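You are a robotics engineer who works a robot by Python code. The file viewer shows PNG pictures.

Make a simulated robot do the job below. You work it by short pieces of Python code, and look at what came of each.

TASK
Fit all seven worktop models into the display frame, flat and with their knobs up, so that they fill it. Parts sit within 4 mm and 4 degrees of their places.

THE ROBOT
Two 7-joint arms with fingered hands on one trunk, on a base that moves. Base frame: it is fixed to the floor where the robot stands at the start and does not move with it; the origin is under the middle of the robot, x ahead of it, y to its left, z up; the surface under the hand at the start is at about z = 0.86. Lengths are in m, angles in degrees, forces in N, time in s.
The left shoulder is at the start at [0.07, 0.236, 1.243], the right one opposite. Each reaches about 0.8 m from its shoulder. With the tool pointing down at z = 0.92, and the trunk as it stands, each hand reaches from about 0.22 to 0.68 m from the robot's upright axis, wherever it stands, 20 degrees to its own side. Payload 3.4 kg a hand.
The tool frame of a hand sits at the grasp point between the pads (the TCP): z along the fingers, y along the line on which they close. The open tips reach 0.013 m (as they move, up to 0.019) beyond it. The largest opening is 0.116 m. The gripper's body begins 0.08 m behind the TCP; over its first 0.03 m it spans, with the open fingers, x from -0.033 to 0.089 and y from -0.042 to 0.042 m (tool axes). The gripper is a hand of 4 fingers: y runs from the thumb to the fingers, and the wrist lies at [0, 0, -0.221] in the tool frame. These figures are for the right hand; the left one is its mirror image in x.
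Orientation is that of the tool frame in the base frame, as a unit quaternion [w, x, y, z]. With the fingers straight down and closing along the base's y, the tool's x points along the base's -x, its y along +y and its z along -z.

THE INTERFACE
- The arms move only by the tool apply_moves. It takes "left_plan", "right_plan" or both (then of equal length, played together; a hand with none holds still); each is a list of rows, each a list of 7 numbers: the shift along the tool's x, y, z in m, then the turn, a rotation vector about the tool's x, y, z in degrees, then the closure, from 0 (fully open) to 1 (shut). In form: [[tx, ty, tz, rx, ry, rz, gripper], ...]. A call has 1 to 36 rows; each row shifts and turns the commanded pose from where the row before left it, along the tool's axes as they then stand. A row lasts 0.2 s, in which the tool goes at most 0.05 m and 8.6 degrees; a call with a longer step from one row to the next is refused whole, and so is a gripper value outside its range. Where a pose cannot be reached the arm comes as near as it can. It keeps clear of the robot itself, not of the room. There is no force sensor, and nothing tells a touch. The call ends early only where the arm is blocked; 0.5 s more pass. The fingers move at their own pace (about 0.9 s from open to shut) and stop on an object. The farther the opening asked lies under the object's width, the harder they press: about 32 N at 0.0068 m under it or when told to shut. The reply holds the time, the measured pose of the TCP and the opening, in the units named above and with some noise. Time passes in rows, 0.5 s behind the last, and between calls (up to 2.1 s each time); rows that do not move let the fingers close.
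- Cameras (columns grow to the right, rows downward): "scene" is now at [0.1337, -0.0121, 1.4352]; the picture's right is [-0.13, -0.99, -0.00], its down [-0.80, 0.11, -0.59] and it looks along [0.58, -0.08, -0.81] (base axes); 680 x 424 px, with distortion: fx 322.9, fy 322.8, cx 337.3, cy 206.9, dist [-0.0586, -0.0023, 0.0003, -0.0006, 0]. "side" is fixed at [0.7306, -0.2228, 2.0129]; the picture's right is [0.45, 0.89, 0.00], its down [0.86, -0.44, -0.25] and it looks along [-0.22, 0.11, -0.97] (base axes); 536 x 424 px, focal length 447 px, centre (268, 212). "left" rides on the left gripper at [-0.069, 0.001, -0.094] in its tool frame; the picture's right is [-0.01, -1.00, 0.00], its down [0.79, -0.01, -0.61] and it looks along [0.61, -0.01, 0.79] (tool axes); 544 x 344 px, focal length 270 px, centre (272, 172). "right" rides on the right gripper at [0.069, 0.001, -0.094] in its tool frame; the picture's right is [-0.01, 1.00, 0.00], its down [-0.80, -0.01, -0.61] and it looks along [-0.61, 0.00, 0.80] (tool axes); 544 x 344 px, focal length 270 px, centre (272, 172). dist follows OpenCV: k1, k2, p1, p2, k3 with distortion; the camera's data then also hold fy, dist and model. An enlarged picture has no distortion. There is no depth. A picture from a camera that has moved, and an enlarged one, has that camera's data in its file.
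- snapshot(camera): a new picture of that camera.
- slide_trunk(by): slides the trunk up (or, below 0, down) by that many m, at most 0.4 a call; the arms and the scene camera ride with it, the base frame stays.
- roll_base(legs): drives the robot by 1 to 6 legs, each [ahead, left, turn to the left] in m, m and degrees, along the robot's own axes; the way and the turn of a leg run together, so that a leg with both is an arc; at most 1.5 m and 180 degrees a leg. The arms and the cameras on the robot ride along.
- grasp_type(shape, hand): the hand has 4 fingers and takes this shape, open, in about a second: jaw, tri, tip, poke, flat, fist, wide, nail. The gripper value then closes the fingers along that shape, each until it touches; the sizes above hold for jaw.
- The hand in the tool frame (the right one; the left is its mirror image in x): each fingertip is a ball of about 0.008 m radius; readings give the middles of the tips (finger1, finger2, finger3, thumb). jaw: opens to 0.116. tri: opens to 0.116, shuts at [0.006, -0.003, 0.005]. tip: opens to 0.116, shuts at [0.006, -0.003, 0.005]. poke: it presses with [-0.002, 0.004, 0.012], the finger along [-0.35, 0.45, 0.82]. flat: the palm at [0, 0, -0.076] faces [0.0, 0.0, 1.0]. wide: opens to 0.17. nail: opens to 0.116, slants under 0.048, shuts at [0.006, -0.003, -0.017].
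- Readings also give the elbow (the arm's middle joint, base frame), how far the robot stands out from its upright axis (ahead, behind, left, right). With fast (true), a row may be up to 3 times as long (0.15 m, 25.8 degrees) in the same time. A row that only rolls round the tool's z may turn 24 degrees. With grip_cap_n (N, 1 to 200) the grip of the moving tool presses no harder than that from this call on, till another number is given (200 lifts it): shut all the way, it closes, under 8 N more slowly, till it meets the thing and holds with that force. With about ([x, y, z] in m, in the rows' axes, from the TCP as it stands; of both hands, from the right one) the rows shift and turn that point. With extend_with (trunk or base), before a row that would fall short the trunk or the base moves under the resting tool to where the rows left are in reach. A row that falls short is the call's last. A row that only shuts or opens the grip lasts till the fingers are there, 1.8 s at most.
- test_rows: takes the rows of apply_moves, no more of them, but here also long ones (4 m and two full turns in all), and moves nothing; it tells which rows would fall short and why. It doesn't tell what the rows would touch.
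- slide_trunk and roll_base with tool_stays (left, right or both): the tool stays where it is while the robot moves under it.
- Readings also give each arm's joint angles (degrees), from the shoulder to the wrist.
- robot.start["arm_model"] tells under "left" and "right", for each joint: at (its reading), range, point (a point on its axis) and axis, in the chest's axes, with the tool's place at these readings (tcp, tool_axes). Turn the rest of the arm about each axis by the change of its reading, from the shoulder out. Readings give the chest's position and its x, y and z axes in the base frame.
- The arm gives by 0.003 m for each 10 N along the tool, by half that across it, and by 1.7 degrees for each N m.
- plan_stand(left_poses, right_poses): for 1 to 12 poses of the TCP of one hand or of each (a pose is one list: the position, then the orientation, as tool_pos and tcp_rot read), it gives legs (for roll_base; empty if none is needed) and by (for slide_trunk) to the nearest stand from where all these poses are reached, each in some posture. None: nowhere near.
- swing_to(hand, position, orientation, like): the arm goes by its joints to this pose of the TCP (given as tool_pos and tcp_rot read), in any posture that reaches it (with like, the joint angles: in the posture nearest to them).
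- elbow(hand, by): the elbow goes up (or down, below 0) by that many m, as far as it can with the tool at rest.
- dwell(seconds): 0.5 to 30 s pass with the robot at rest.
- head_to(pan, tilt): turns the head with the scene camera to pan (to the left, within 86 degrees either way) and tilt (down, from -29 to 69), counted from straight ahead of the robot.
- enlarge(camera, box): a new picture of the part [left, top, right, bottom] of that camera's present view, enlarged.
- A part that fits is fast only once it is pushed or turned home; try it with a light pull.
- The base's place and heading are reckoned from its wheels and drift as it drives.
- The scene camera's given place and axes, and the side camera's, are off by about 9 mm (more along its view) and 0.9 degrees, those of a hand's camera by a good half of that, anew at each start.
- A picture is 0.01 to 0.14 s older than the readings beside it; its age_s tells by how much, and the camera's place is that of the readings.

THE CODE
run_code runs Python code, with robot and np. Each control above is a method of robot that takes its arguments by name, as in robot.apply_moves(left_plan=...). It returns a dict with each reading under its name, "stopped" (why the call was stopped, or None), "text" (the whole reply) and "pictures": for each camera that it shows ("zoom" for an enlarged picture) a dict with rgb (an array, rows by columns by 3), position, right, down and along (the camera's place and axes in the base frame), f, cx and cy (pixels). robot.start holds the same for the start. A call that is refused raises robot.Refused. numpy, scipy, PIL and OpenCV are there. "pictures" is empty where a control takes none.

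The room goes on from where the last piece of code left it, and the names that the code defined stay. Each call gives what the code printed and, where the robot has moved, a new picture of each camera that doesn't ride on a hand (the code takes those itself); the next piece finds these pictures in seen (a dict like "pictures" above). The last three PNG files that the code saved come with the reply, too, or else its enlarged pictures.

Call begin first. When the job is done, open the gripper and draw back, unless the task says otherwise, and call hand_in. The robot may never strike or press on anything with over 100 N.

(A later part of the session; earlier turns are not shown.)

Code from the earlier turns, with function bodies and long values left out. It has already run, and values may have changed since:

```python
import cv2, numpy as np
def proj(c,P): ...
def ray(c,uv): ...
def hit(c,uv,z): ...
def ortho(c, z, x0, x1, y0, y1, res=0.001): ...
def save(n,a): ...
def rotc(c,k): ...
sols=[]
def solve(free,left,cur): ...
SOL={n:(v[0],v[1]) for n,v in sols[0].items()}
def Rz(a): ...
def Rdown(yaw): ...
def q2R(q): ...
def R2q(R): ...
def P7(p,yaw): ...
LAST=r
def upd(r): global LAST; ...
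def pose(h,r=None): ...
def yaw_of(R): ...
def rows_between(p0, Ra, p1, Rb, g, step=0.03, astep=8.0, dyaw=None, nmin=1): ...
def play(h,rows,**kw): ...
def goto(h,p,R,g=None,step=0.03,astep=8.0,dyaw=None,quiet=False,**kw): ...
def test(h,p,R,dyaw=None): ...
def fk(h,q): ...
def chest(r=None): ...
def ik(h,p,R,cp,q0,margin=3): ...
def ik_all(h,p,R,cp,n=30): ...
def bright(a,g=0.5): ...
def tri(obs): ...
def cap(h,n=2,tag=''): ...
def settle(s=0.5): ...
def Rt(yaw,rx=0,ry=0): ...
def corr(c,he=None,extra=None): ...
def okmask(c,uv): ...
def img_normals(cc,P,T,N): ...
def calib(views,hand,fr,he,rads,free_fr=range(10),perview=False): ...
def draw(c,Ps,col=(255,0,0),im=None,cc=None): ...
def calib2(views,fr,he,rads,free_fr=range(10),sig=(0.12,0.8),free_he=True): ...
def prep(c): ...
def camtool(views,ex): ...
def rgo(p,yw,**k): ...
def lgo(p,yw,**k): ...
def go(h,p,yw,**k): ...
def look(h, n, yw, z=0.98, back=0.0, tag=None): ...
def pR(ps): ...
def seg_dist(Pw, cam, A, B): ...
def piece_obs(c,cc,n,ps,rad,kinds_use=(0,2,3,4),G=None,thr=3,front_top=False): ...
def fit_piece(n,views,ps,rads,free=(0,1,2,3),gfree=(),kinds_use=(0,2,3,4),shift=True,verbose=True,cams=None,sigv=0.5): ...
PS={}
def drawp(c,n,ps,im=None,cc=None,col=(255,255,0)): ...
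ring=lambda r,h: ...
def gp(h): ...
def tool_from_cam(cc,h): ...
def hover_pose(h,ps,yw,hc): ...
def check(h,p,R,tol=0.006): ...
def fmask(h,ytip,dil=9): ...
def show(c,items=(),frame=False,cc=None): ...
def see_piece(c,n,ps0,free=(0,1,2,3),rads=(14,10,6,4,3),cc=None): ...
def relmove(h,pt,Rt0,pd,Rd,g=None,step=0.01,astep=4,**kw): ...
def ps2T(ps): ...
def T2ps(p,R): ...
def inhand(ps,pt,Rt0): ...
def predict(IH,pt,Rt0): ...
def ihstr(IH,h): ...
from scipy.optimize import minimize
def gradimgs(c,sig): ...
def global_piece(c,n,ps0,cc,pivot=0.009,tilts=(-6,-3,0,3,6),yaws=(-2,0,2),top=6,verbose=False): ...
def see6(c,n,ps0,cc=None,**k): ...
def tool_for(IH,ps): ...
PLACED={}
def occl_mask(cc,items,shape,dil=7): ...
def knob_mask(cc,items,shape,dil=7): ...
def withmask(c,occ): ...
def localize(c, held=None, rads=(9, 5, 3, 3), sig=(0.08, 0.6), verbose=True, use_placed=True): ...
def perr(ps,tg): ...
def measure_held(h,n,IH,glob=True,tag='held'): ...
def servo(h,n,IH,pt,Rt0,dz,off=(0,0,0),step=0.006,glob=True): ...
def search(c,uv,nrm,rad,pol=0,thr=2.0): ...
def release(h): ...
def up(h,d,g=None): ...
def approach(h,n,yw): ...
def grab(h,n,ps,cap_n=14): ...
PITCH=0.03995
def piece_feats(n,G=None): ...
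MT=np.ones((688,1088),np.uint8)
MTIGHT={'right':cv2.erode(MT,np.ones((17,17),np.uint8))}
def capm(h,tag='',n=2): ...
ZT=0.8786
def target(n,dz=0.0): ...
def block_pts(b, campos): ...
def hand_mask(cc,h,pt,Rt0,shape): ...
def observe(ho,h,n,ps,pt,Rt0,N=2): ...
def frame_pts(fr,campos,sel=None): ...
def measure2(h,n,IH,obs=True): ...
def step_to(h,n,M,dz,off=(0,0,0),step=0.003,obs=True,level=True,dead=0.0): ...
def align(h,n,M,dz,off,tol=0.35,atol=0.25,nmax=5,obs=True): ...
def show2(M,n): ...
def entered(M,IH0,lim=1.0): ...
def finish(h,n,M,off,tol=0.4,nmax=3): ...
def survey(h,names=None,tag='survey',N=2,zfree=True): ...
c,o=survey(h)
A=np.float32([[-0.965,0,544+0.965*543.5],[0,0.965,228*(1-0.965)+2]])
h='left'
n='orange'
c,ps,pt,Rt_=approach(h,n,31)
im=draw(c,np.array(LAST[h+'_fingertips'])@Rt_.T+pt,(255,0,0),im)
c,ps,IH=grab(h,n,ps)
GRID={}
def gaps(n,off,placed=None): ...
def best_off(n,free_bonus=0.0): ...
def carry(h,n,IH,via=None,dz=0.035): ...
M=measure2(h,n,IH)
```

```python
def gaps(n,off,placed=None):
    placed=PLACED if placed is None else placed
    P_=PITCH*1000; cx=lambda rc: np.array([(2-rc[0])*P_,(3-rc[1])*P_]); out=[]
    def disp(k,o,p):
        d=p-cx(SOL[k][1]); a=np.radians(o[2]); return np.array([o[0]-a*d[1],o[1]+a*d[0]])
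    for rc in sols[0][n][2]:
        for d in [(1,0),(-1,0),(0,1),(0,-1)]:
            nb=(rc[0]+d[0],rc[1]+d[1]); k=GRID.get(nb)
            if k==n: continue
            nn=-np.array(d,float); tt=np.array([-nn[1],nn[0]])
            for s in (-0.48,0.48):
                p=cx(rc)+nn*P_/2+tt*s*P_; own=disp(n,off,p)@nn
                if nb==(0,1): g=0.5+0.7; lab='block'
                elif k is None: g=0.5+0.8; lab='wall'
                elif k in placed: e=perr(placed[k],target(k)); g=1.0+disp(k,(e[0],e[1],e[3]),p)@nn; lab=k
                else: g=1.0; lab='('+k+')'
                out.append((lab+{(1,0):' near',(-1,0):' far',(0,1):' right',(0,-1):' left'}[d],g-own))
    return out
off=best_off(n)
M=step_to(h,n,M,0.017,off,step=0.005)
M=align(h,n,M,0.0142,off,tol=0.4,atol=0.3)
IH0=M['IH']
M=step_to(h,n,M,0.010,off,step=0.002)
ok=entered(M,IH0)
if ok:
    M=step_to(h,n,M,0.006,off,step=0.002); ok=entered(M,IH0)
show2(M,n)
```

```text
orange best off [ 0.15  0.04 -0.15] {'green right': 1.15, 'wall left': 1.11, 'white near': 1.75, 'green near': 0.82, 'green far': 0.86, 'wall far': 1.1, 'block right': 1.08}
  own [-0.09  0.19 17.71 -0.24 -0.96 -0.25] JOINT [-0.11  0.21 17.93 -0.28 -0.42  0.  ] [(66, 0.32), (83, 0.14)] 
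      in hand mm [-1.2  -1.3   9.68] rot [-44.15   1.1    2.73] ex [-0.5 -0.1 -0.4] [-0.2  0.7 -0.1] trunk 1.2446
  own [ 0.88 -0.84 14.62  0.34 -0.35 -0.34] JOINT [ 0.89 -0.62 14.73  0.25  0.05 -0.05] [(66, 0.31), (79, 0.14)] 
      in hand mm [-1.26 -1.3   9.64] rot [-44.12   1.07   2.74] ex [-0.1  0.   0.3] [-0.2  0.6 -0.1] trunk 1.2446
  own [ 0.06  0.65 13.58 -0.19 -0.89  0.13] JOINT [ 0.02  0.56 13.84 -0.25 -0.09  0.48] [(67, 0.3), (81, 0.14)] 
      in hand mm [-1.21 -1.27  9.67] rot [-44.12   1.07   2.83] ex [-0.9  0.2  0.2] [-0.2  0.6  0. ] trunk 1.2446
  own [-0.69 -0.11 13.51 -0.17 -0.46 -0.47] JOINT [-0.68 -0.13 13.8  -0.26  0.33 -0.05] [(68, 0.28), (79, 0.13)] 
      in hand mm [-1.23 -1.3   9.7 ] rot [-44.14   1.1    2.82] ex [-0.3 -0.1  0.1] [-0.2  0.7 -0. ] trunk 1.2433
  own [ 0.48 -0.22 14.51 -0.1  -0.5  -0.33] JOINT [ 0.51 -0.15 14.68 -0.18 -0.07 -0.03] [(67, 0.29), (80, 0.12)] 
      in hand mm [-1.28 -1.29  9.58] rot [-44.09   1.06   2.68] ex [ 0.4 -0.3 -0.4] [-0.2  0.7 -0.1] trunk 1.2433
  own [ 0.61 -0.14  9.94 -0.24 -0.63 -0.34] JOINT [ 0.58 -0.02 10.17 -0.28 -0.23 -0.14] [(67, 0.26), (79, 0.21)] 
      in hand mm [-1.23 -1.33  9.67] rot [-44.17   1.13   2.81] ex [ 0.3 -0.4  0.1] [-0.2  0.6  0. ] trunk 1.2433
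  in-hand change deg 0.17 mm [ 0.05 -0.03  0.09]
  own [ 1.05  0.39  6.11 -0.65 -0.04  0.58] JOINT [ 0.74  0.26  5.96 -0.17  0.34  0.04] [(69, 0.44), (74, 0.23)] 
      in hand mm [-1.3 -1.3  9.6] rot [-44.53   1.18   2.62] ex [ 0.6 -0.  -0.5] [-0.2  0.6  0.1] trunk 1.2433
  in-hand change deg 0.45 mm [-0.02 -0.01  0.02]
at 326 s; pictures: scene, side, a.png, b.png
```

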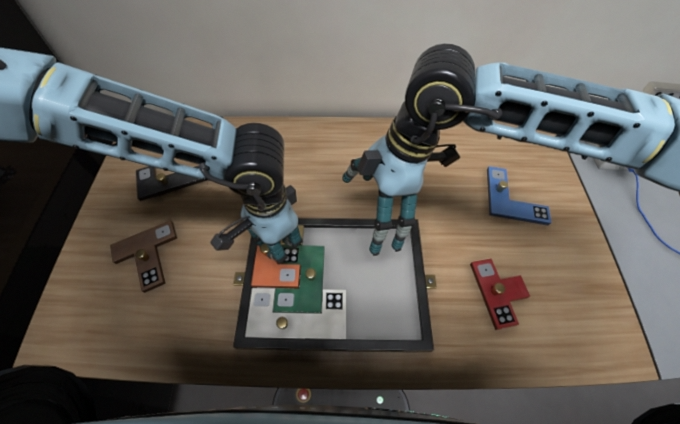

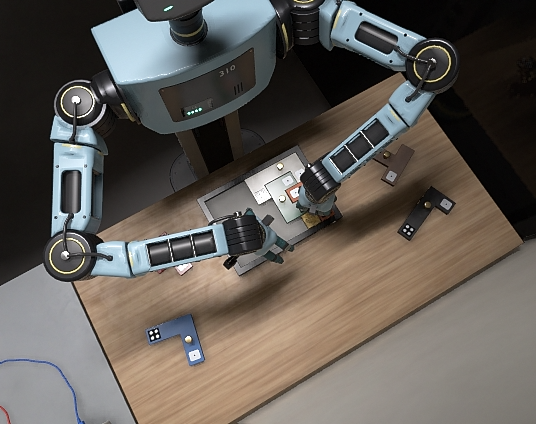

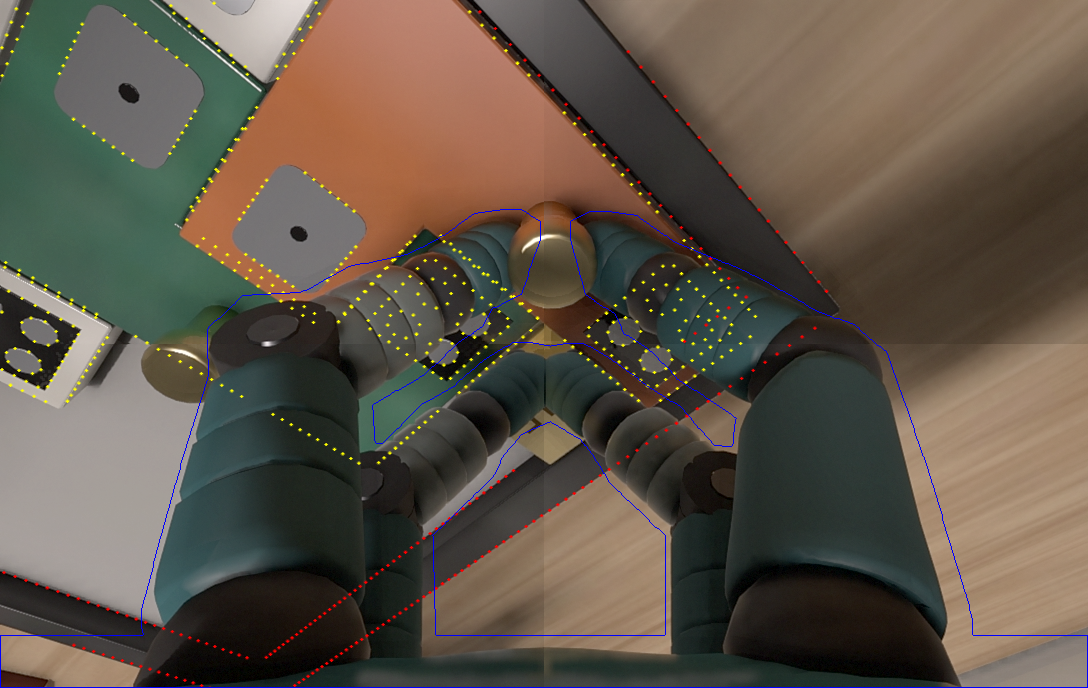

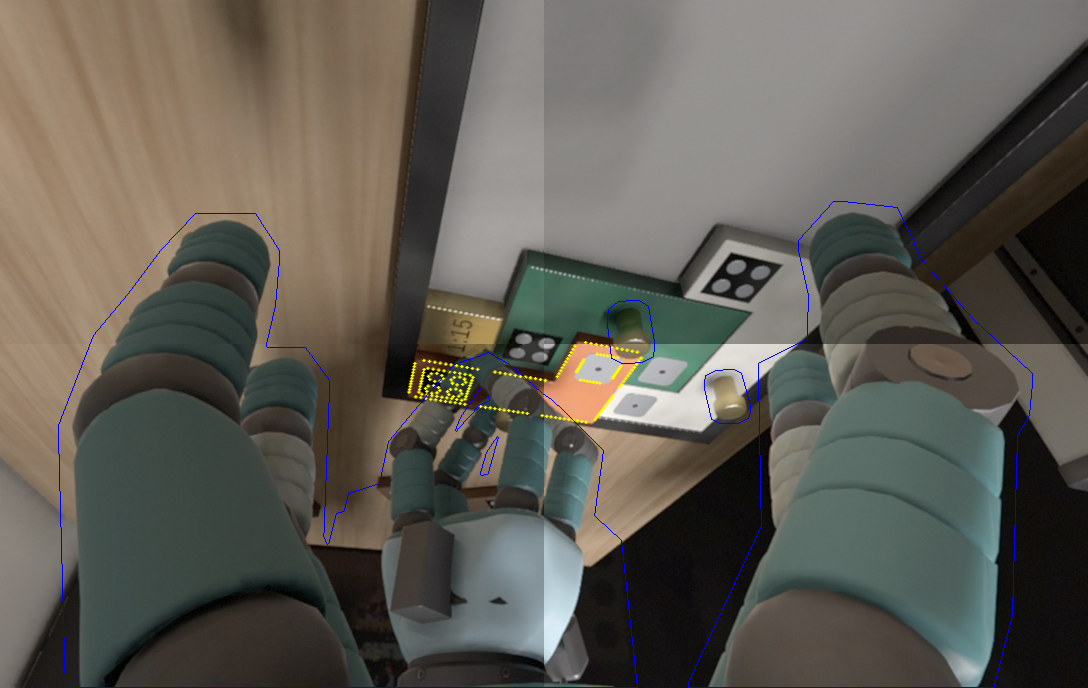

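```python
M=finish(h,n,M,off,tol=0.6,nmax=2)
assert perr(M['ps'],target(n))[2]<1.6
release(h)
PLACED[n]=np.r_[M['ps'][:2],ZT,M['ps'][3],0,0]
up(h,0.045)
lgo([0.52,0.17,0.98],120)
rgo([0.48,-0.06,1.0],182,g=0.0,ry=20); settle()
c,o=survey('right')
save('a.png',show(c,list(o.items()),frame=True))
```

```text
own [-0.51 -0.74  2.32 -0.01 -0.59 -0.24] JOINT [-0.58 -0.65  2.45 -0.04 -0.27 -0.1 ] [(71, 0.23), (71, 0.16)] 
      in hand mm [-1.35 -1.32  9.57] rot [-44.44   1.19   2.46] ex [-0.1  0.2 -0.1] [-0.2  0.7 -0. ] trunk 1.2434
  own [-0.28 -0.74  2.12 -0.2  -0.65 -0.28] JOINT [-0.36 -0.6   2.42 -0.23 -0.15 -0.03] [(71, 0.26), (70, 0.19)] 
      in hand mm [-1.39 -1.27  9.58] rot [-44.13   1.21   2.42] ex [-0.8  0.4  0.1] [-0.1  0.7 -0. ] trunk 1.2426
Traceback (most recent call last):
  File "code55", line 3, in <module>
    assert perr(M['ps'],target(n))[2]<1.6
           ^^^^^^^^^^^^^^^^^^^^^^^^^^^^^^
AssertionError
at 329 s; pictures: scene, side, 823_zoom.png, 824_zoom.png, 825_zoom.png
```

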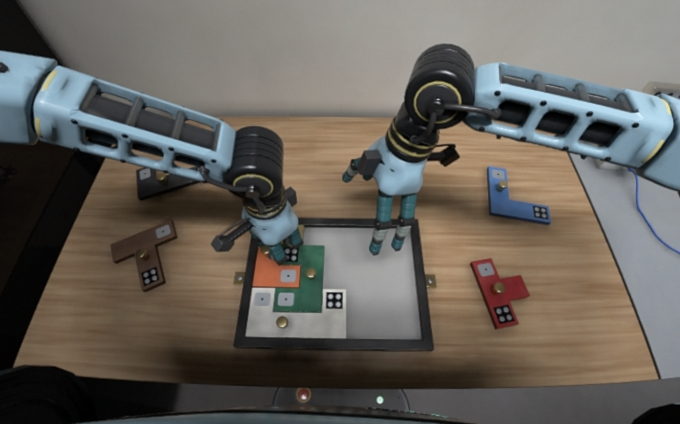

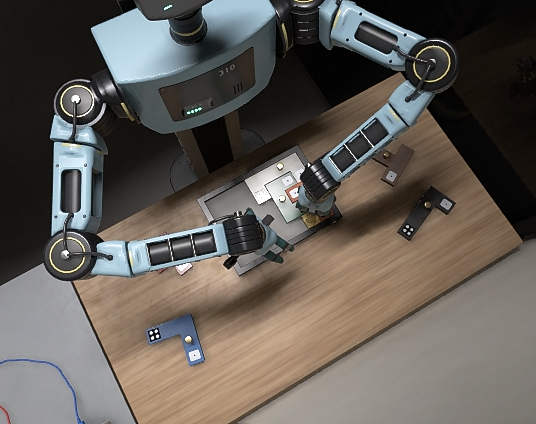

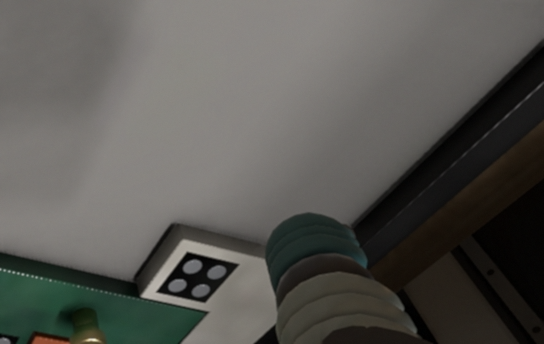

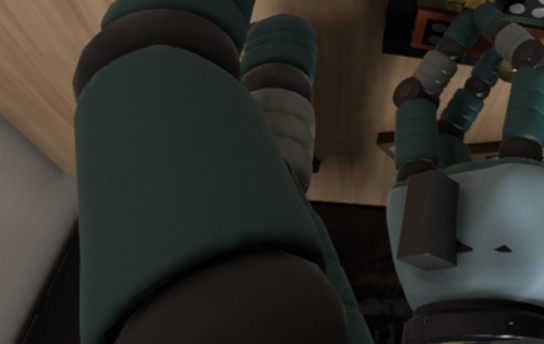

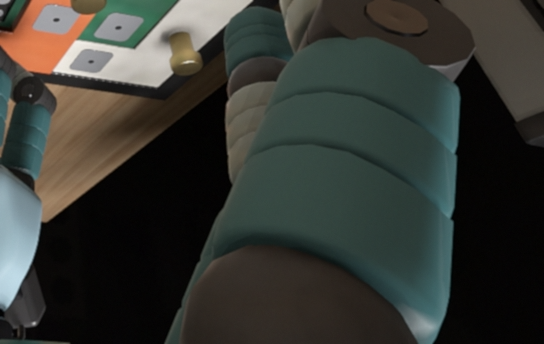

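```python
play(h,[[0,0,-0.0015,0,0,0,1.0]]*2); settle()
M=measure2(h,n,M['IH'])
release(h)
PLACED[n]=np.r_[M['ps'][:2],ZT,M['ps'][3],0,0]
up(h,0.045)
lgo([0.52,0.17,0.98],120)
rgo([0.48,-0.06,1.0],182,g=0.0,ry=20); settle()
c,o=survey('right')
save('a.png',show(c,list(o.items()),frame=True))
```

```text
own [-0.3  -0.41  2.34  0.07 -1.16  1.38] JOINT [-0.34 -0.22  2.46  0.03 -0.91  1.51] [(70, 0.23), (73, 0.2)] 
      in hand mm [-1.51 -1.33  9.87] rot [-43.93   2.73   2.2 ] ex [-0.6 -0.2  0.1] [-0.2  0.7 -0. ] trunk 1.2422
open 0.0323 [[-0.0199, 0.0237, 0.0056], [0.0187, 0.0275, 0.0052], [0.0186, -0.0236, 0.0052], [-0.0198, -0.0243, 0.0046]]
left at [0.5202 0.0176 0.9387] err mm [-1.1 -0.3 -3.3] rot err [ 0.51  0.04 -0.11] j [107.8, 37.9, -124.4, 122.7, -89.4, 66.0, 126.9] w 0.0319
left at [0.5188 0.1701 0.9778] err mm [-1.2  0.1 -2.2] rot err [-0.06 -0.1   0.1 ] j [116.3, 78.0, -125.9, 130.3, -92.7, 78.7, 81.2] w 0.0319
right at [ 0.4816 -0.0611  1.0007] err mm [ 1.6 -1.1  0.7] rot err [ 0.15  0.08 -0.23] j [95.6, 5.5, -99.2, 120.3, -108.1, 87.6, 24.4] w 0.116
  loc [-0.05  0.01 -0.    0.05 -0.24  1.24] {'frame': [40, 0, 0, 43, 0, 19, 19, 19]} med 0.1 sd [0.26 0.34 0.09]
   white n 133 med 0.19 vs place [-0.49  0.01  0.27  0.17]
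   green n 182 med 0.55 vs place [-0.27 -0.78  3.14 -0.59]
   orange n 149 med 0.23 vs place [-0.31  0.4  -0.2   0.4 ]
at 341 s; pictures: scene, side, a.png
```

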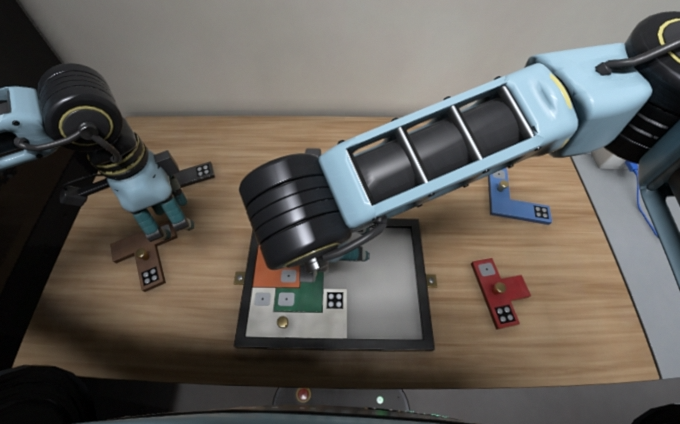

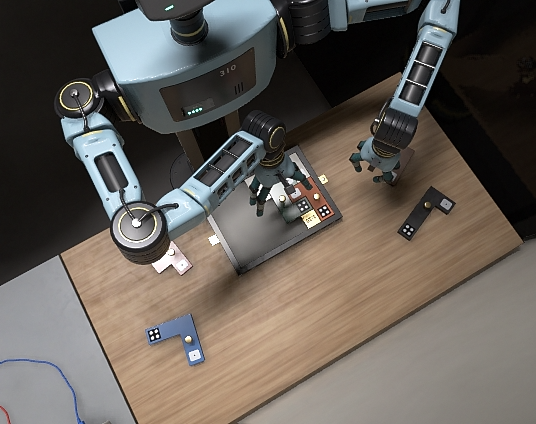

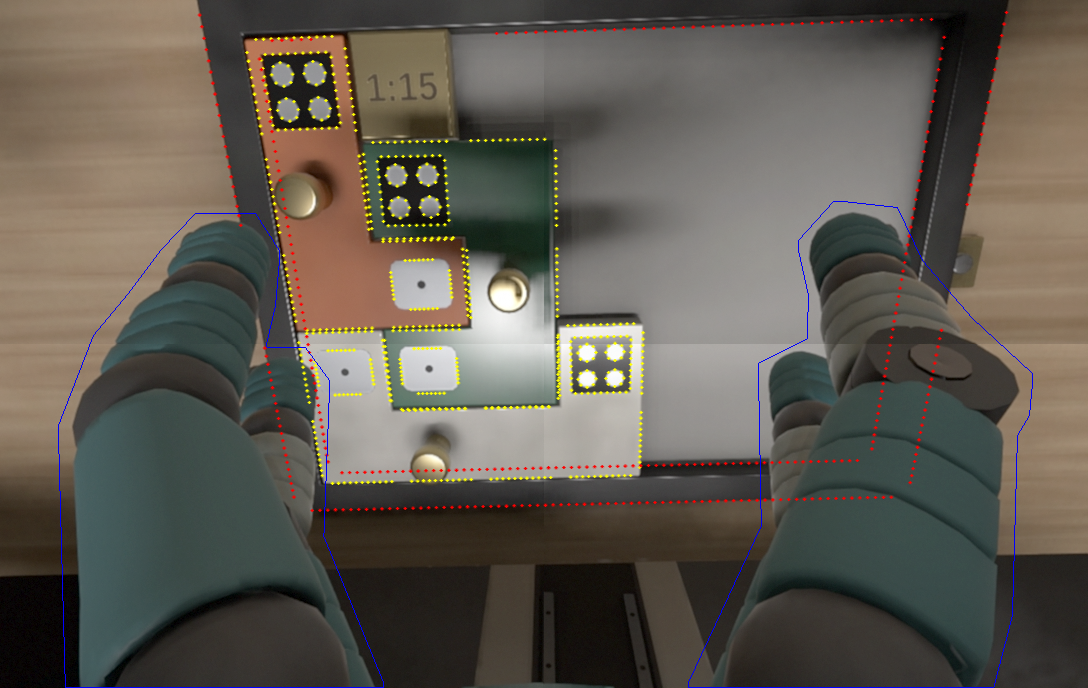

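```python
def survey(h,names=None,tag='survey',N=2,c=None):
    c=c or capm(h,tag,N); out={}; cc=localize(c,use_placed=False)
    c2=withmask(c,knob_mask(cc,list(PLACED.items()),c['rgb'].shape[:2]))
    for n in names or list(PLACED):
        ps,_=fit_piece(n,[c2],PLACED[n],[5,4,3],free=(0,1,3),shift=False,cams=[cc],verbose=False,kinds_use=(2,3,4)); r1=fit_piece.rr[0]; ks=np.bincount(fit_piece.obs[0][3],minlength=5)[2:]
        pz,_=fit_piece(n,[c2],ps,[4,3],free=(0,1,2,3),shift=False,cams=[cc],verbose=False,kinds_use=(2,3,4))
        print('  ',n,ks,'med',np.round(np.median(np.abs(r1)),2) if len(r1) else None,'vs place',np.round(perr(ps,target(n))[[0,1,3]],2),' free z:',np.round(perr(pz,target(n))[:4],2)); out[n]=ps
    return c,out
c,o=survey('right',c=c)
```

```text
loc [-0.05  0.01 -0.    0.05 -0.24  1.24] {'frame': [40, 0, 0, 43, 0, 19, 19, 19]} med 0.1 sd [0.26 0.34 0.09]
   white [34 17 26] med 0.19 vs place [-0.58 -0.08  0.2 ]  free z: [-0.48 -0.1   0.4   0.23]
   green [36 21 32] med 0.1 vs place [-0.31 -0.05 -0.56]  free z: [-0.32  0.02 -0.29 -0.56]
   orange [36 28 32] med 0.25 vs place [-0.32  0.29  0.4 ]  free z: [-0.28  0.49 -0.57  0.41]
at 341 s; pictures: none, as the robot has not moved
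```

```python
for k,p_ in o.items(): PLACED[k]=p_
rgo([0.56,-0.30,1.02],120)
h='left'; n='brown'
c,ps,pt,Rt_=approach(h,n,120.5)
save('a.png',show(c,[(n,ps)])); print(LAST['stands out'])
assert abs(ps[3]-PS[n][3])<1 
c,ps,IH=grab(h,n,ps)
save('b.png',show(c,[(n,ps)]))
```

```text
right at [ 0.5601 -0.2996  1.0206] err mm [0.1 0.4 0.6] rot err [ 0.04 -0.16  0.25] j [95.0, 56.1, -95.3, 121.1, -88.5, 87.2, 34.5] w 0.116
left at [0.4974 0.2452 0.9515] err mm [-0.7  0.8  1.4] rot err [-0.06 -0.1  -0.09] j [113.3, 94.7, -126.7, 128.8, -100.1, 80.5, 66.2] w 0.0351
left at [0.4963 0.2442 0.9168] err mm [-1.8 -0.2 -0.3] rot err [ 0.1  -0.06  0.01] j [108.8, 91.8, -129.5, 126.4, -103.3, 73.7, 67.5] w 0.0351
brown [0.4868 0.263  0.8697] [30.56  0.    0.  ] {} med [(32, 0.24)]
brown [0.4894 0.2626 0.8727] [30.59  0.    0.  ] {} med [(38, 0.65)]
  knob vs grip point [ 1.84 -0.86 11.92]
brown [0.4878 0.2598 0.8691] [30.42  0.    0.  ] {} med [(52, 0.25)]
  knob vs grip point [ 1.59  1.3  13.1 ]
brown [0.4894 0.2598 0.8693] [30.42  0.    0.  ] {} med [(54, 0.29)]
  knob vs grip point [-0.41  0.23 11.38]
brown [0.489  0.26   0.8703] [30.4  0.   0. ] {} med [(54, 0.27)]
  knob vs grip point [-0.24  0.04 11.09]
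[0.484, 0.263, 0.574, 0.51]
  tips [[-0.0187, 0.012, 0.0023], [0.019, 0.0055, 0.0037], [0.0192, -0.0057, 0.0026], [-0.0186, -0.0119, 0.0015]]
brown [0.4885 0.2609 0.8697] [29.94 -0.17  0.09] {} med [(93, 0.24)]
   in hand mm [-1.06 -0.02  9.19] rot [-90.18   0.37   0.21]
brown [0.488  0.2596 0.8876] [29.97 -0.28 -0.04] {} med [(92, 0.22)]
   in hand mm [-1.31  0.25  9.83] rot [-90.07   0.25   0.18] [[-0.0185, 0.0116, 0.0027], [0.0192, 0.0049, 0.0036], [0.0189, -0.0063, 0.0044], [-0.0192, -0.0117, 0.004]]
at 356 s; pictures: scene, side, a.png, b.png
```

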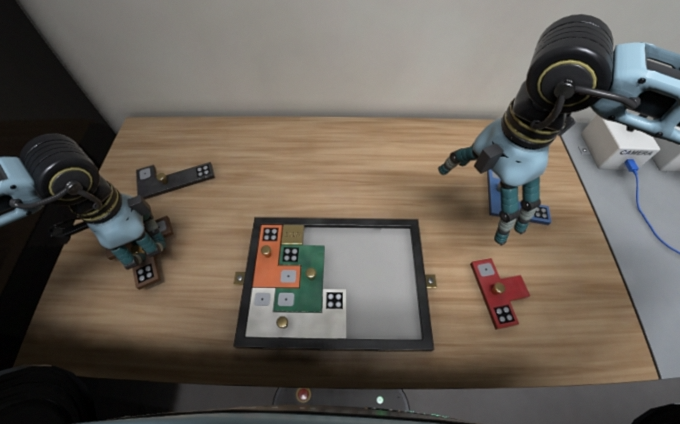

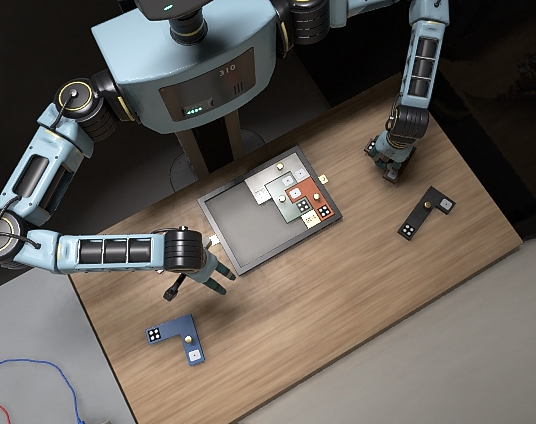

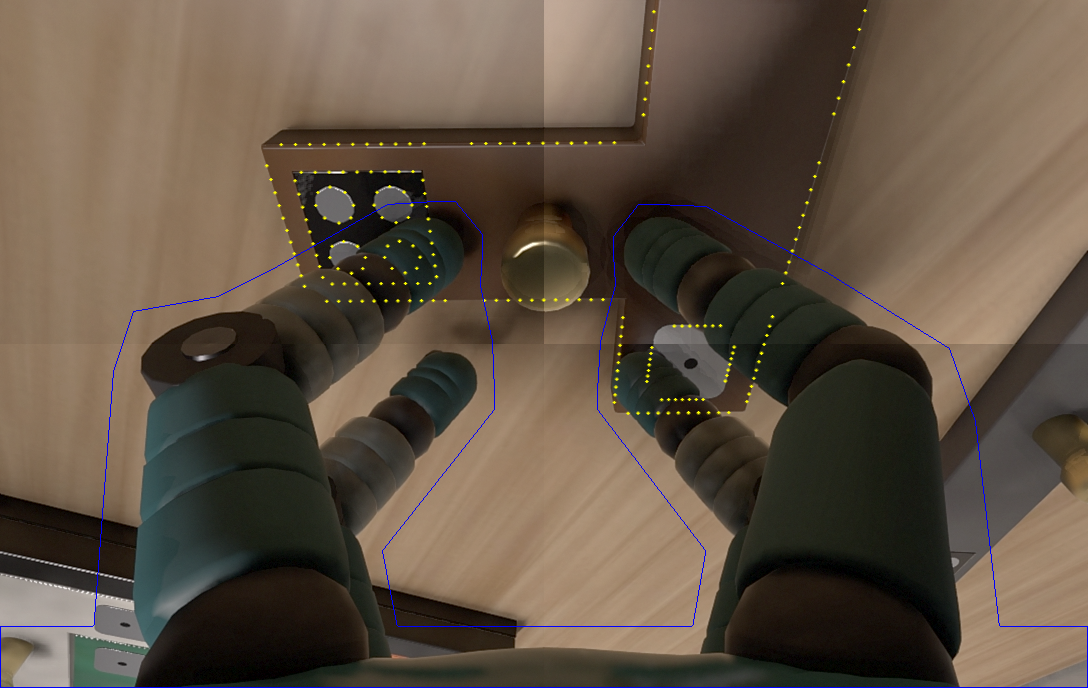

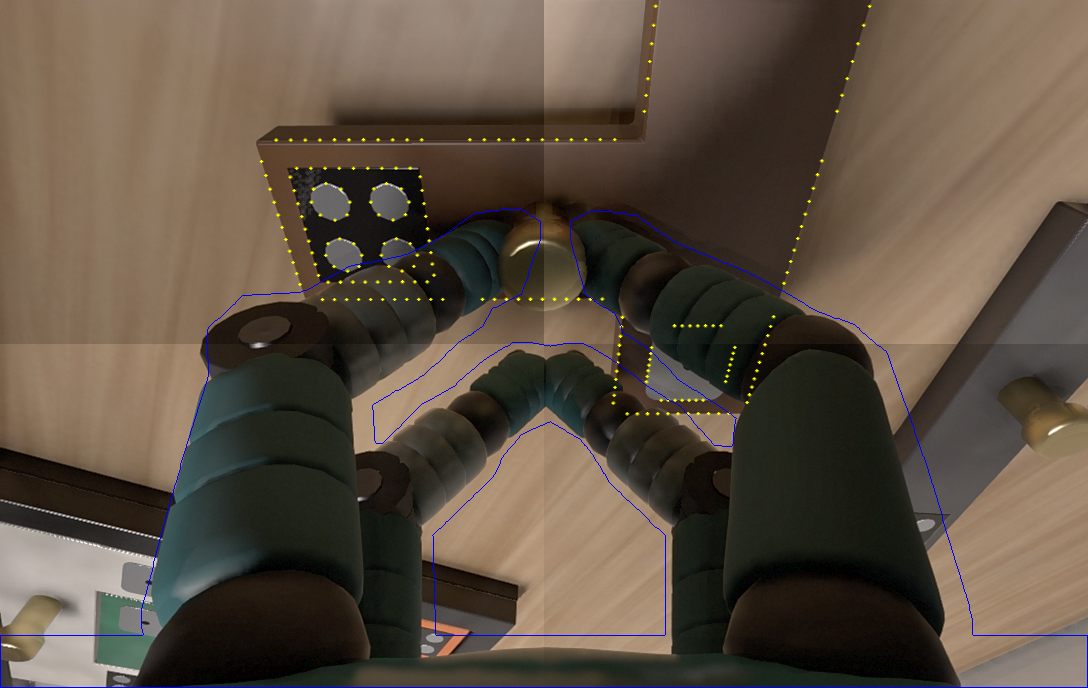

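```python
off=best_off(n)
carry(h,n,IH)
rgo([0.53,-0.25,0.985],100,ry=-8); settle()
M=measure2(h,n,IH)
o1=(off[0],-2.0,0)
M=step_to(h,n,M,0.017,o1,step=0.005)
M=align(h,n,M,0.0142,o1,tol=0.55,atol=0.3)
IH0=M['IH']
M=step_to(h,n,M,0.0095,o1,step=0.002)
ok=entered(M,IH0)
if ok:
    M=step_to(h,n,M,0.004,o1,step=0.002); ok=entered(M,IH0)
show2(M,n)
```

```text
brown best off [ 0.1  -0.18 -0.05] {'white near': 1.32, '(blue) right': 0.84, 'green left': 0.56, 'green near': 1.27, 'wall far': 1.15, 'block left': 1.39, '(red) near': 1.05, '(red) right': 0.77}
left at [0.4999 0.2445 0.965 ] err mm [1.5 1.3 0. ] rot err [-0.06 -0.1  -0.1 ] j [110.2, 94.7, -120.9, 129.3, -98.4, 82.4, 66.0] w 0.0079
left at [ 0.5143 -0.1073  0.9618] err mm [ 0.9 -1.2 -1.1] rot err [0.13 0.25 0.62] j [96.7, 19.5, -106.8, 112.2, -89.7, 74.3, 95.2] w 0.0079
left at [ 0.5117 -0.1051  0.9284] err mm [-1.7  1.   0.5] rot err [-0.02 -0.08 -0.19] j [95.4, 18.5, -110.7, 111.9, -92.8, 70.7, 95.9] w 0.0079
right at [ 0.5289 -0.2468  0.985 ] err mm [-1.1  3.2  0. ] rot err [-0.06  0.43  0.11] j [90.6, 53.4, -97.2, 125.0, -89.5, 77.4, 60.8] w 0.116
  own [-0.67  0.75 35.57  0.07  0.11 -0.32] JOINT [-0.65  0.45 35.79  0.03  0.17 -0.36] [(93, 0.21), (101, 0.28)] 
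      in hand mm [-1.5   0.21  9.63] rot [-89.97  -0.04   0.04] ex [ 0.5 -0.2 -0. ] [ 0.4 -0.   0.4] trunk 1.2385
  own [ 1.19 -1.65 16.22 -0.02 -0.2  -0.28] JOINT [ 1.24 -1.89 16.41 -0.04 -0.13 -0.34] [(92, 0.26), (82, 0.24)] 
      in hand mm [-1.57  0.15  9.39] rot [-90.    -0.07  -0.16] ex [0.1 0.1 0.1] [ 0.4 -0.2  0.5] trunk 1.2384
  own [ 0.1  -1.13 13.91 -0.01 -0.17  0.26] JOINT [ 0.17 -1.31 14.12 -0.05 -0.12  0.26] [(92, 0.24), (83, 0.25)] 
      in hand mm [-1.56  0.15  9.4 ] rot [-90.    -0.08  -0.16] ex [-0.4 -0.1 -0.5] [ 0.4 -0.1  0.4] trunk 1.2385
  own [-0.65 -1.56 14.36  0.01  0.35 -0.08] JOINT [-0.64 -1.84 14.64 -0.04  0.39 -0.08] [(93, 0.24), (88, 0.29)] 
      in hand mm [-1.55  0.13  9.41] rot [-90.02  -0.06  -0.14] ex [-0.6  0.1 -1.3] [ 0.4 -0.1  0.4] trunk 1.2385
  own [ 0.35 -2.43 13.78 -0.05 -0.14  0.02] JOINT [ 0.39 -2.64 13.98 -0.07 -0.07 -0.06] [(92, 0.26), (81, 0.25)] 
      in hand mm [-1.57  0.14  9.4 ] rot [-90.    -0.07  -0.15] ex [0.3 0.5 0.2] [ 0.4 -0.2  0.5] trunk 1.2385
  own [ 0.29 -2.02 14.19 -0.04 -0.15  0.  ] JOINT [ 0.32 -2.19 14.38 -0.05 -0.08 -0.06] [(92, 0.26), (81, 0.26)] 
      in hand mm [-1.59  0.14  9.39] rot [-89.99  -0.07  -0.14] ex [0.3 0.5 0.2] [ 0.3 -0.1  0.4] trunk 1.2385
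  own [ 0.22 -1.81  9.08  0.01 -0.14 -0.08] JOINT [ 0.33 -1.94  9.23 -0.05 -0.1  -0.05] [(93, 0.24), (77, 0.21)] 
      in hand mm [-1.54  0.13  9.41] rot [-90.02  -0.02  -0.15] ex [-1.3 -0.3 -0.1] [ 0.3 -0.2  0.4] trunk 1.2385
  in-hand change deg 0.05 mm [ 0.05 -0.01  0.02]
  own [-0.85 -1.78  3.48 -0.   -0.11  0.53] JOINT [-0.76 -1.78  3.53 -0.05 -0.12  0.55] [(94, 0.23), (68, 0.23)] 
      in hand mm [-1.54  0.12  9.43] rot [-90.03   0.01  -0.12] ex [ 0.4 -0.4  0.4] [ 0.4 -0.1  0.4] trunk 1.2384
  in-hand change deg 0.09 mm [ 0.05 -0.02  0.04]
at 375 s; pictures: scene, side, a.png, b.png
```

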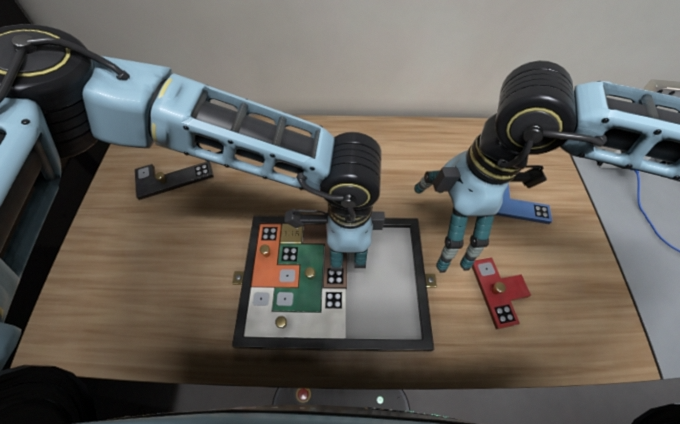

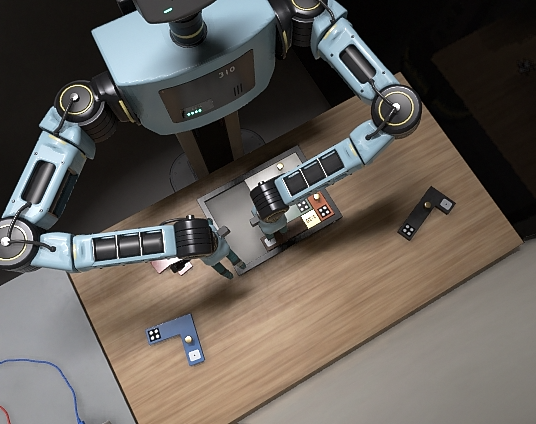

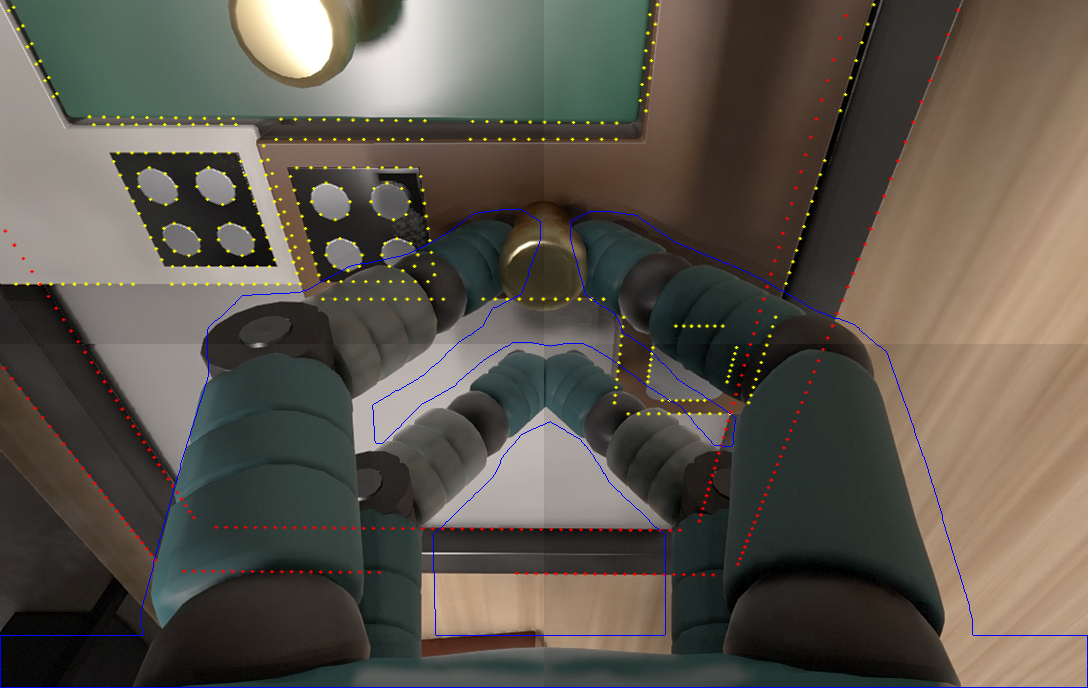

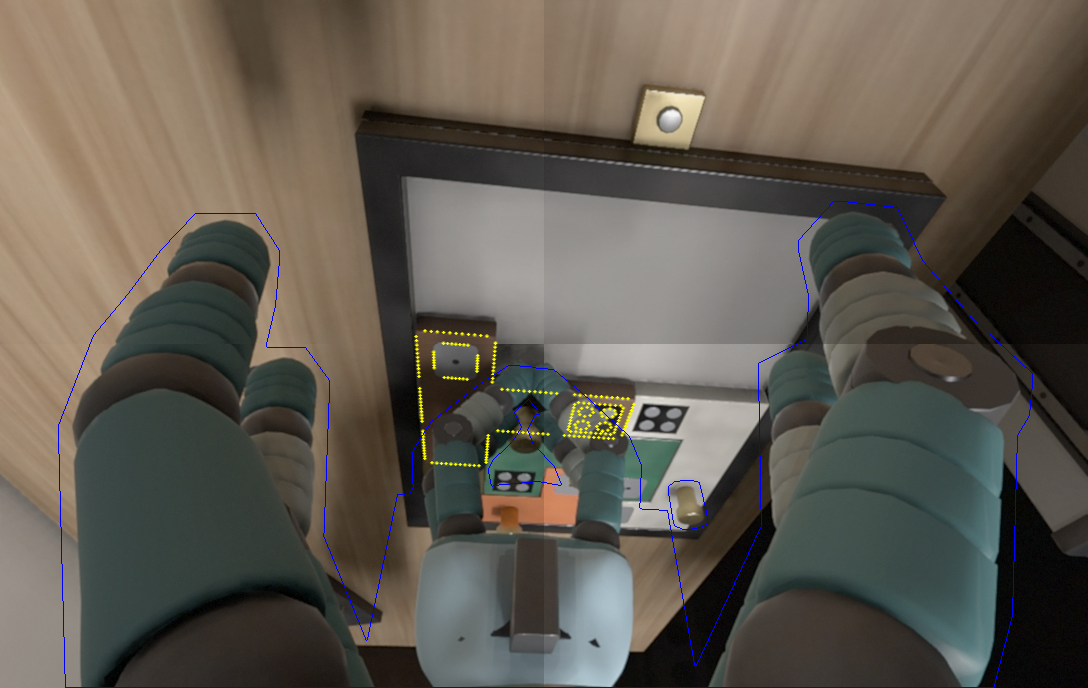

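```python
off=(0.3,0.3,0)
M=step_to(h,n,M,0.002,off,step=0.001)
M=finish(h,n,M,off,tol=0.45,nmax=4)
assert perr(M['ps'],target(n))[2]<1.8
release(h)
PLACED[n]=np.r_[M['ps'][:2],ZT,M['ps'][3],0,0]
up(h,0.045)
lgo([0.58,0.17,0.98],80)
rgo([0.48,-0.08,1.0],182,g=0.0,ry=20); settle()
c,o=survey('right')
save('a.png',show(c,list(o.items()),frame=True))
```

```text
own [ 0.89 -0.04  2.71  0.05  0.38 -0.3 ] JOINT [ 0.94 -0.2   2.86  0.01  0.38 -0.27] [(93, 0.24), (66, 0.26)] 
      in hand mm [-1.53  0.16  9.41] rot [-90.02   0.01  -0.14] ex [0.1 0.3 0. ] [ 0.4 -0.1  0.4] trunk 1.2385
  own [-0.01  0.26  0.78 -0.08 -0.13 -0.16] JOINT [ 0.06  0.06  1.   -0.11 -0.12 -0.13] [(92, 0.21), (73, 0.22)] 
      in hand mm [-1.58  0.11  9.39] rot [-90.09   0.07  -0.06] ex [0.9 0.2 0.1] [ 0.4 -0.1  0.5] trunk 1.2385
open 0.0318 [[-0.0196, 0.0247, 0.0052], [0.0187, 0.0233, 0.0049], [0.0191, -0.0247, 0.0041], [-0.0194, -0.0236, 0.0046]]
left at [ 0.5133 -0.1045  0.938 ] err mm [ 0.3  1.3 -1.1] rot err [-0.16 -0.   -0.  ] j [95.7, 19.5, -109.3, 112.4, -92.0, 71.7, 95.2] w 0.0312
left at [0.5779 0.1704 0.9779] err mm [-2.1  0.4 -2.1] rot err [0.03 0.32 0.34] j [108.5, 68.1, -117.7, 116.0, -88.2, 77.7, 36.6] w 0.0312
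right at [ 0.4812 -0.0806  0.9992] err mm [ 1.2 -0.6 -0.8] rot err [-0.18 -0.15 -0.29] j [97.0, 8.9, -100.7, 124.1, -108.3, 86.5, 25.2] w 0.116
  loc [-0.04  0.02  0.01  0.37  0.01  1.06] {'frame': [18, 0, 0, 41, 0, 20, 17, 19]} med 0.12 sd [0.31 0.33 0.09]
   white [31  7 25] med 0.19 vs place [-0.82 -0.27  0.28]  free z: [-0.61 -0.25  0.35  0.23]
   green [36 23 32] med 0.1 vs place [-0.43 -0.18 -0.49]  free z: [-0.45 -0.06 -0.37 -0.49]
   orange [36 28 32] med 0.21 vs place [-0.53  0.21  0.45]  free z: [-0.5   0.42 -0.47  0.46]
   brown [23 28 24] med 0.25 vs place [-0.28  0.42 -0.44]  free z: [-0.28  0.42  0.04 -0.44]
at 390 s; pictures: scene, side, a.png
```

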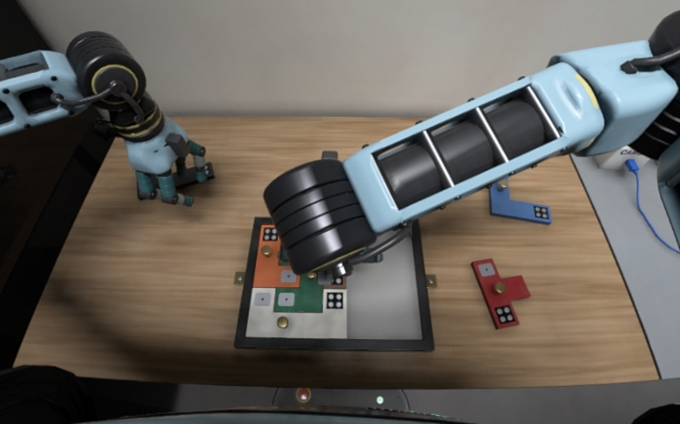

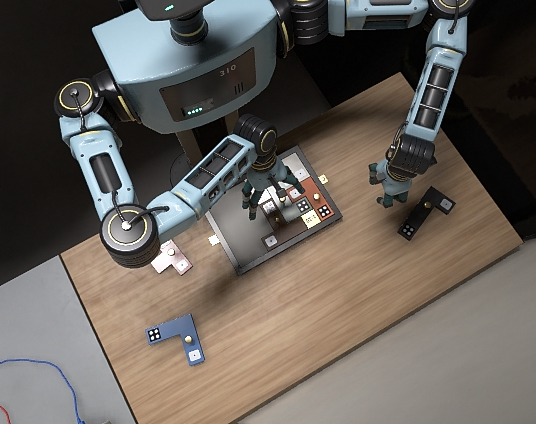

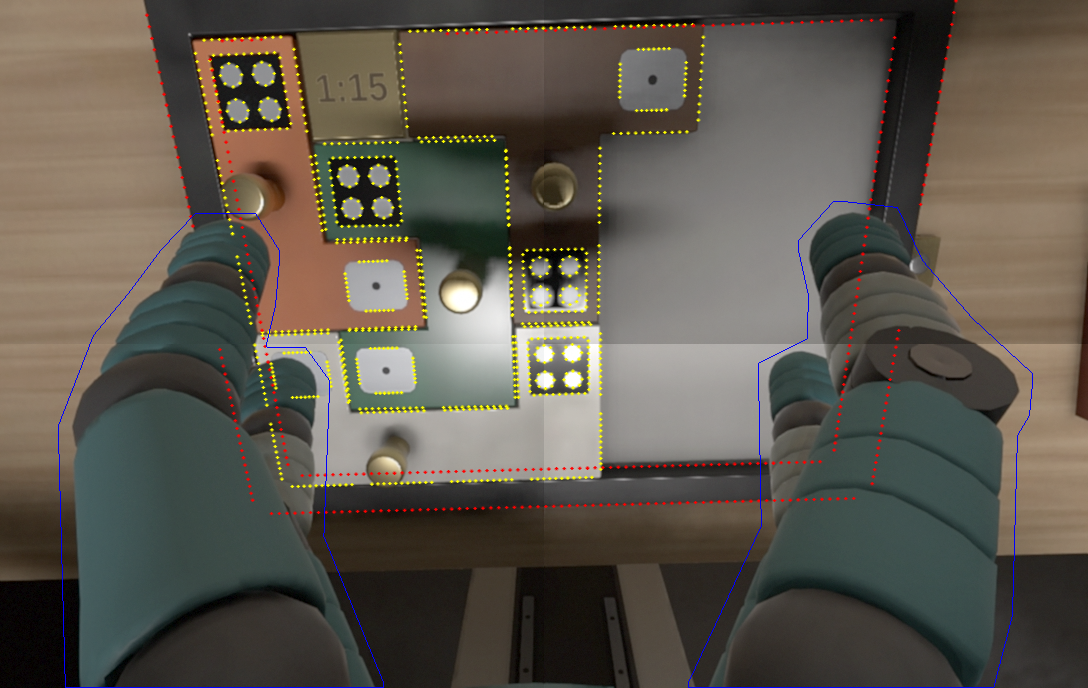

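```python
PLACED['brown']=o['brown']+np.array([0.00015,0.00012,0,0,0,0])
h='right'; n='blue'
rgo([0.6,-0.3,1.0],139)
c,ps,pt,Rt_=approach(h,n,139)
save('a.png',show(c,[(n,ps)]))
assert abs(ps[3]-PS[n][3])<1 
c,ps,IH=grab(h,n,ps)
save('b.png',show(c,[(n,ps)]))
```

```text
right at [ 0.5985 -0.3008  1.    ] err mm [-1.5 -0.8  0. ] rot err [ 0.39 -0.27  0.14] j [94.6, 51.5, -98.8, 111.3, -89.3, 83.5, 10.1] w 0.116
right at [ 0.6679 -0.4015  0.9496] err mm [ 3.4  0.2 -0.5] rot err [-0.08 -0.21  0.04] j [88.5, 53.9, -100.1, 90.7, -91.2, 78.5, -12.4] w 0.0345
right at [ 0.6627 -0.4006  0.9162] err mm [-1.8  1.1 -0.9] rot err [0.05 0.47 0.04] j [85.0, 53.0, -101.1, 89.2, -92.7, 75.1, -12.5] w 0.0348
blue [ 0.6777 -0.4147  0.8694] [-7.9  0.   0. ] {} med [(139, 0.17)]
blue [ 0.6785 -0.415   0.8705] [-7.9  0.   0. ] {} med [(138, 0.27)]
  knob vs grip point [-0.18  0.04 13.59]
blue [ 0.6791 -0.4143  0.8693] [-7.81  0.    0.  ] {} med [(140, 0.3)]
  knob vs grip point [-0.36  0.35 11.54]
blue [ 0.6795 -0.4164  0.8698] [-7.86  0.    0.  ] {} med [(139, 0.3)]
  knob vs grip point [-0.15  0.33 10.5 ]
  tips [[0.0188, 0.0138, 0.0042], [-0.0193, 0.0055, 0.0054], [-0.019, -0.0071, 0.0057], [0.0197, -0.0156, 0.0044]]
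blue [ 0.6789 -0.4139  0.8712] [-7.63 -0.05  0.2 ] {} med [(132, 0.24)]
   in hand mm [ 0.15 -1.02 11.53] rot [-146.78    0.08   -0.1 ]
blue [ 0.6813 -0.4146  0.8868] [-8.9   0.61 -1.39] {} med [(132, 0.21)]
   in hand mm [ 0.33 -0.4  10.92] rot [-147.97   -1.48    0.83] [[0.0188, 0.012, 0.0037], [-0.0183, 0.0041, 0.0045], [-0.0195, -0.0065, 0.0039], [0.0194, -0.0116, 0.0046]]
at 404 s; pictures: scene, side, a.png, b.png
```

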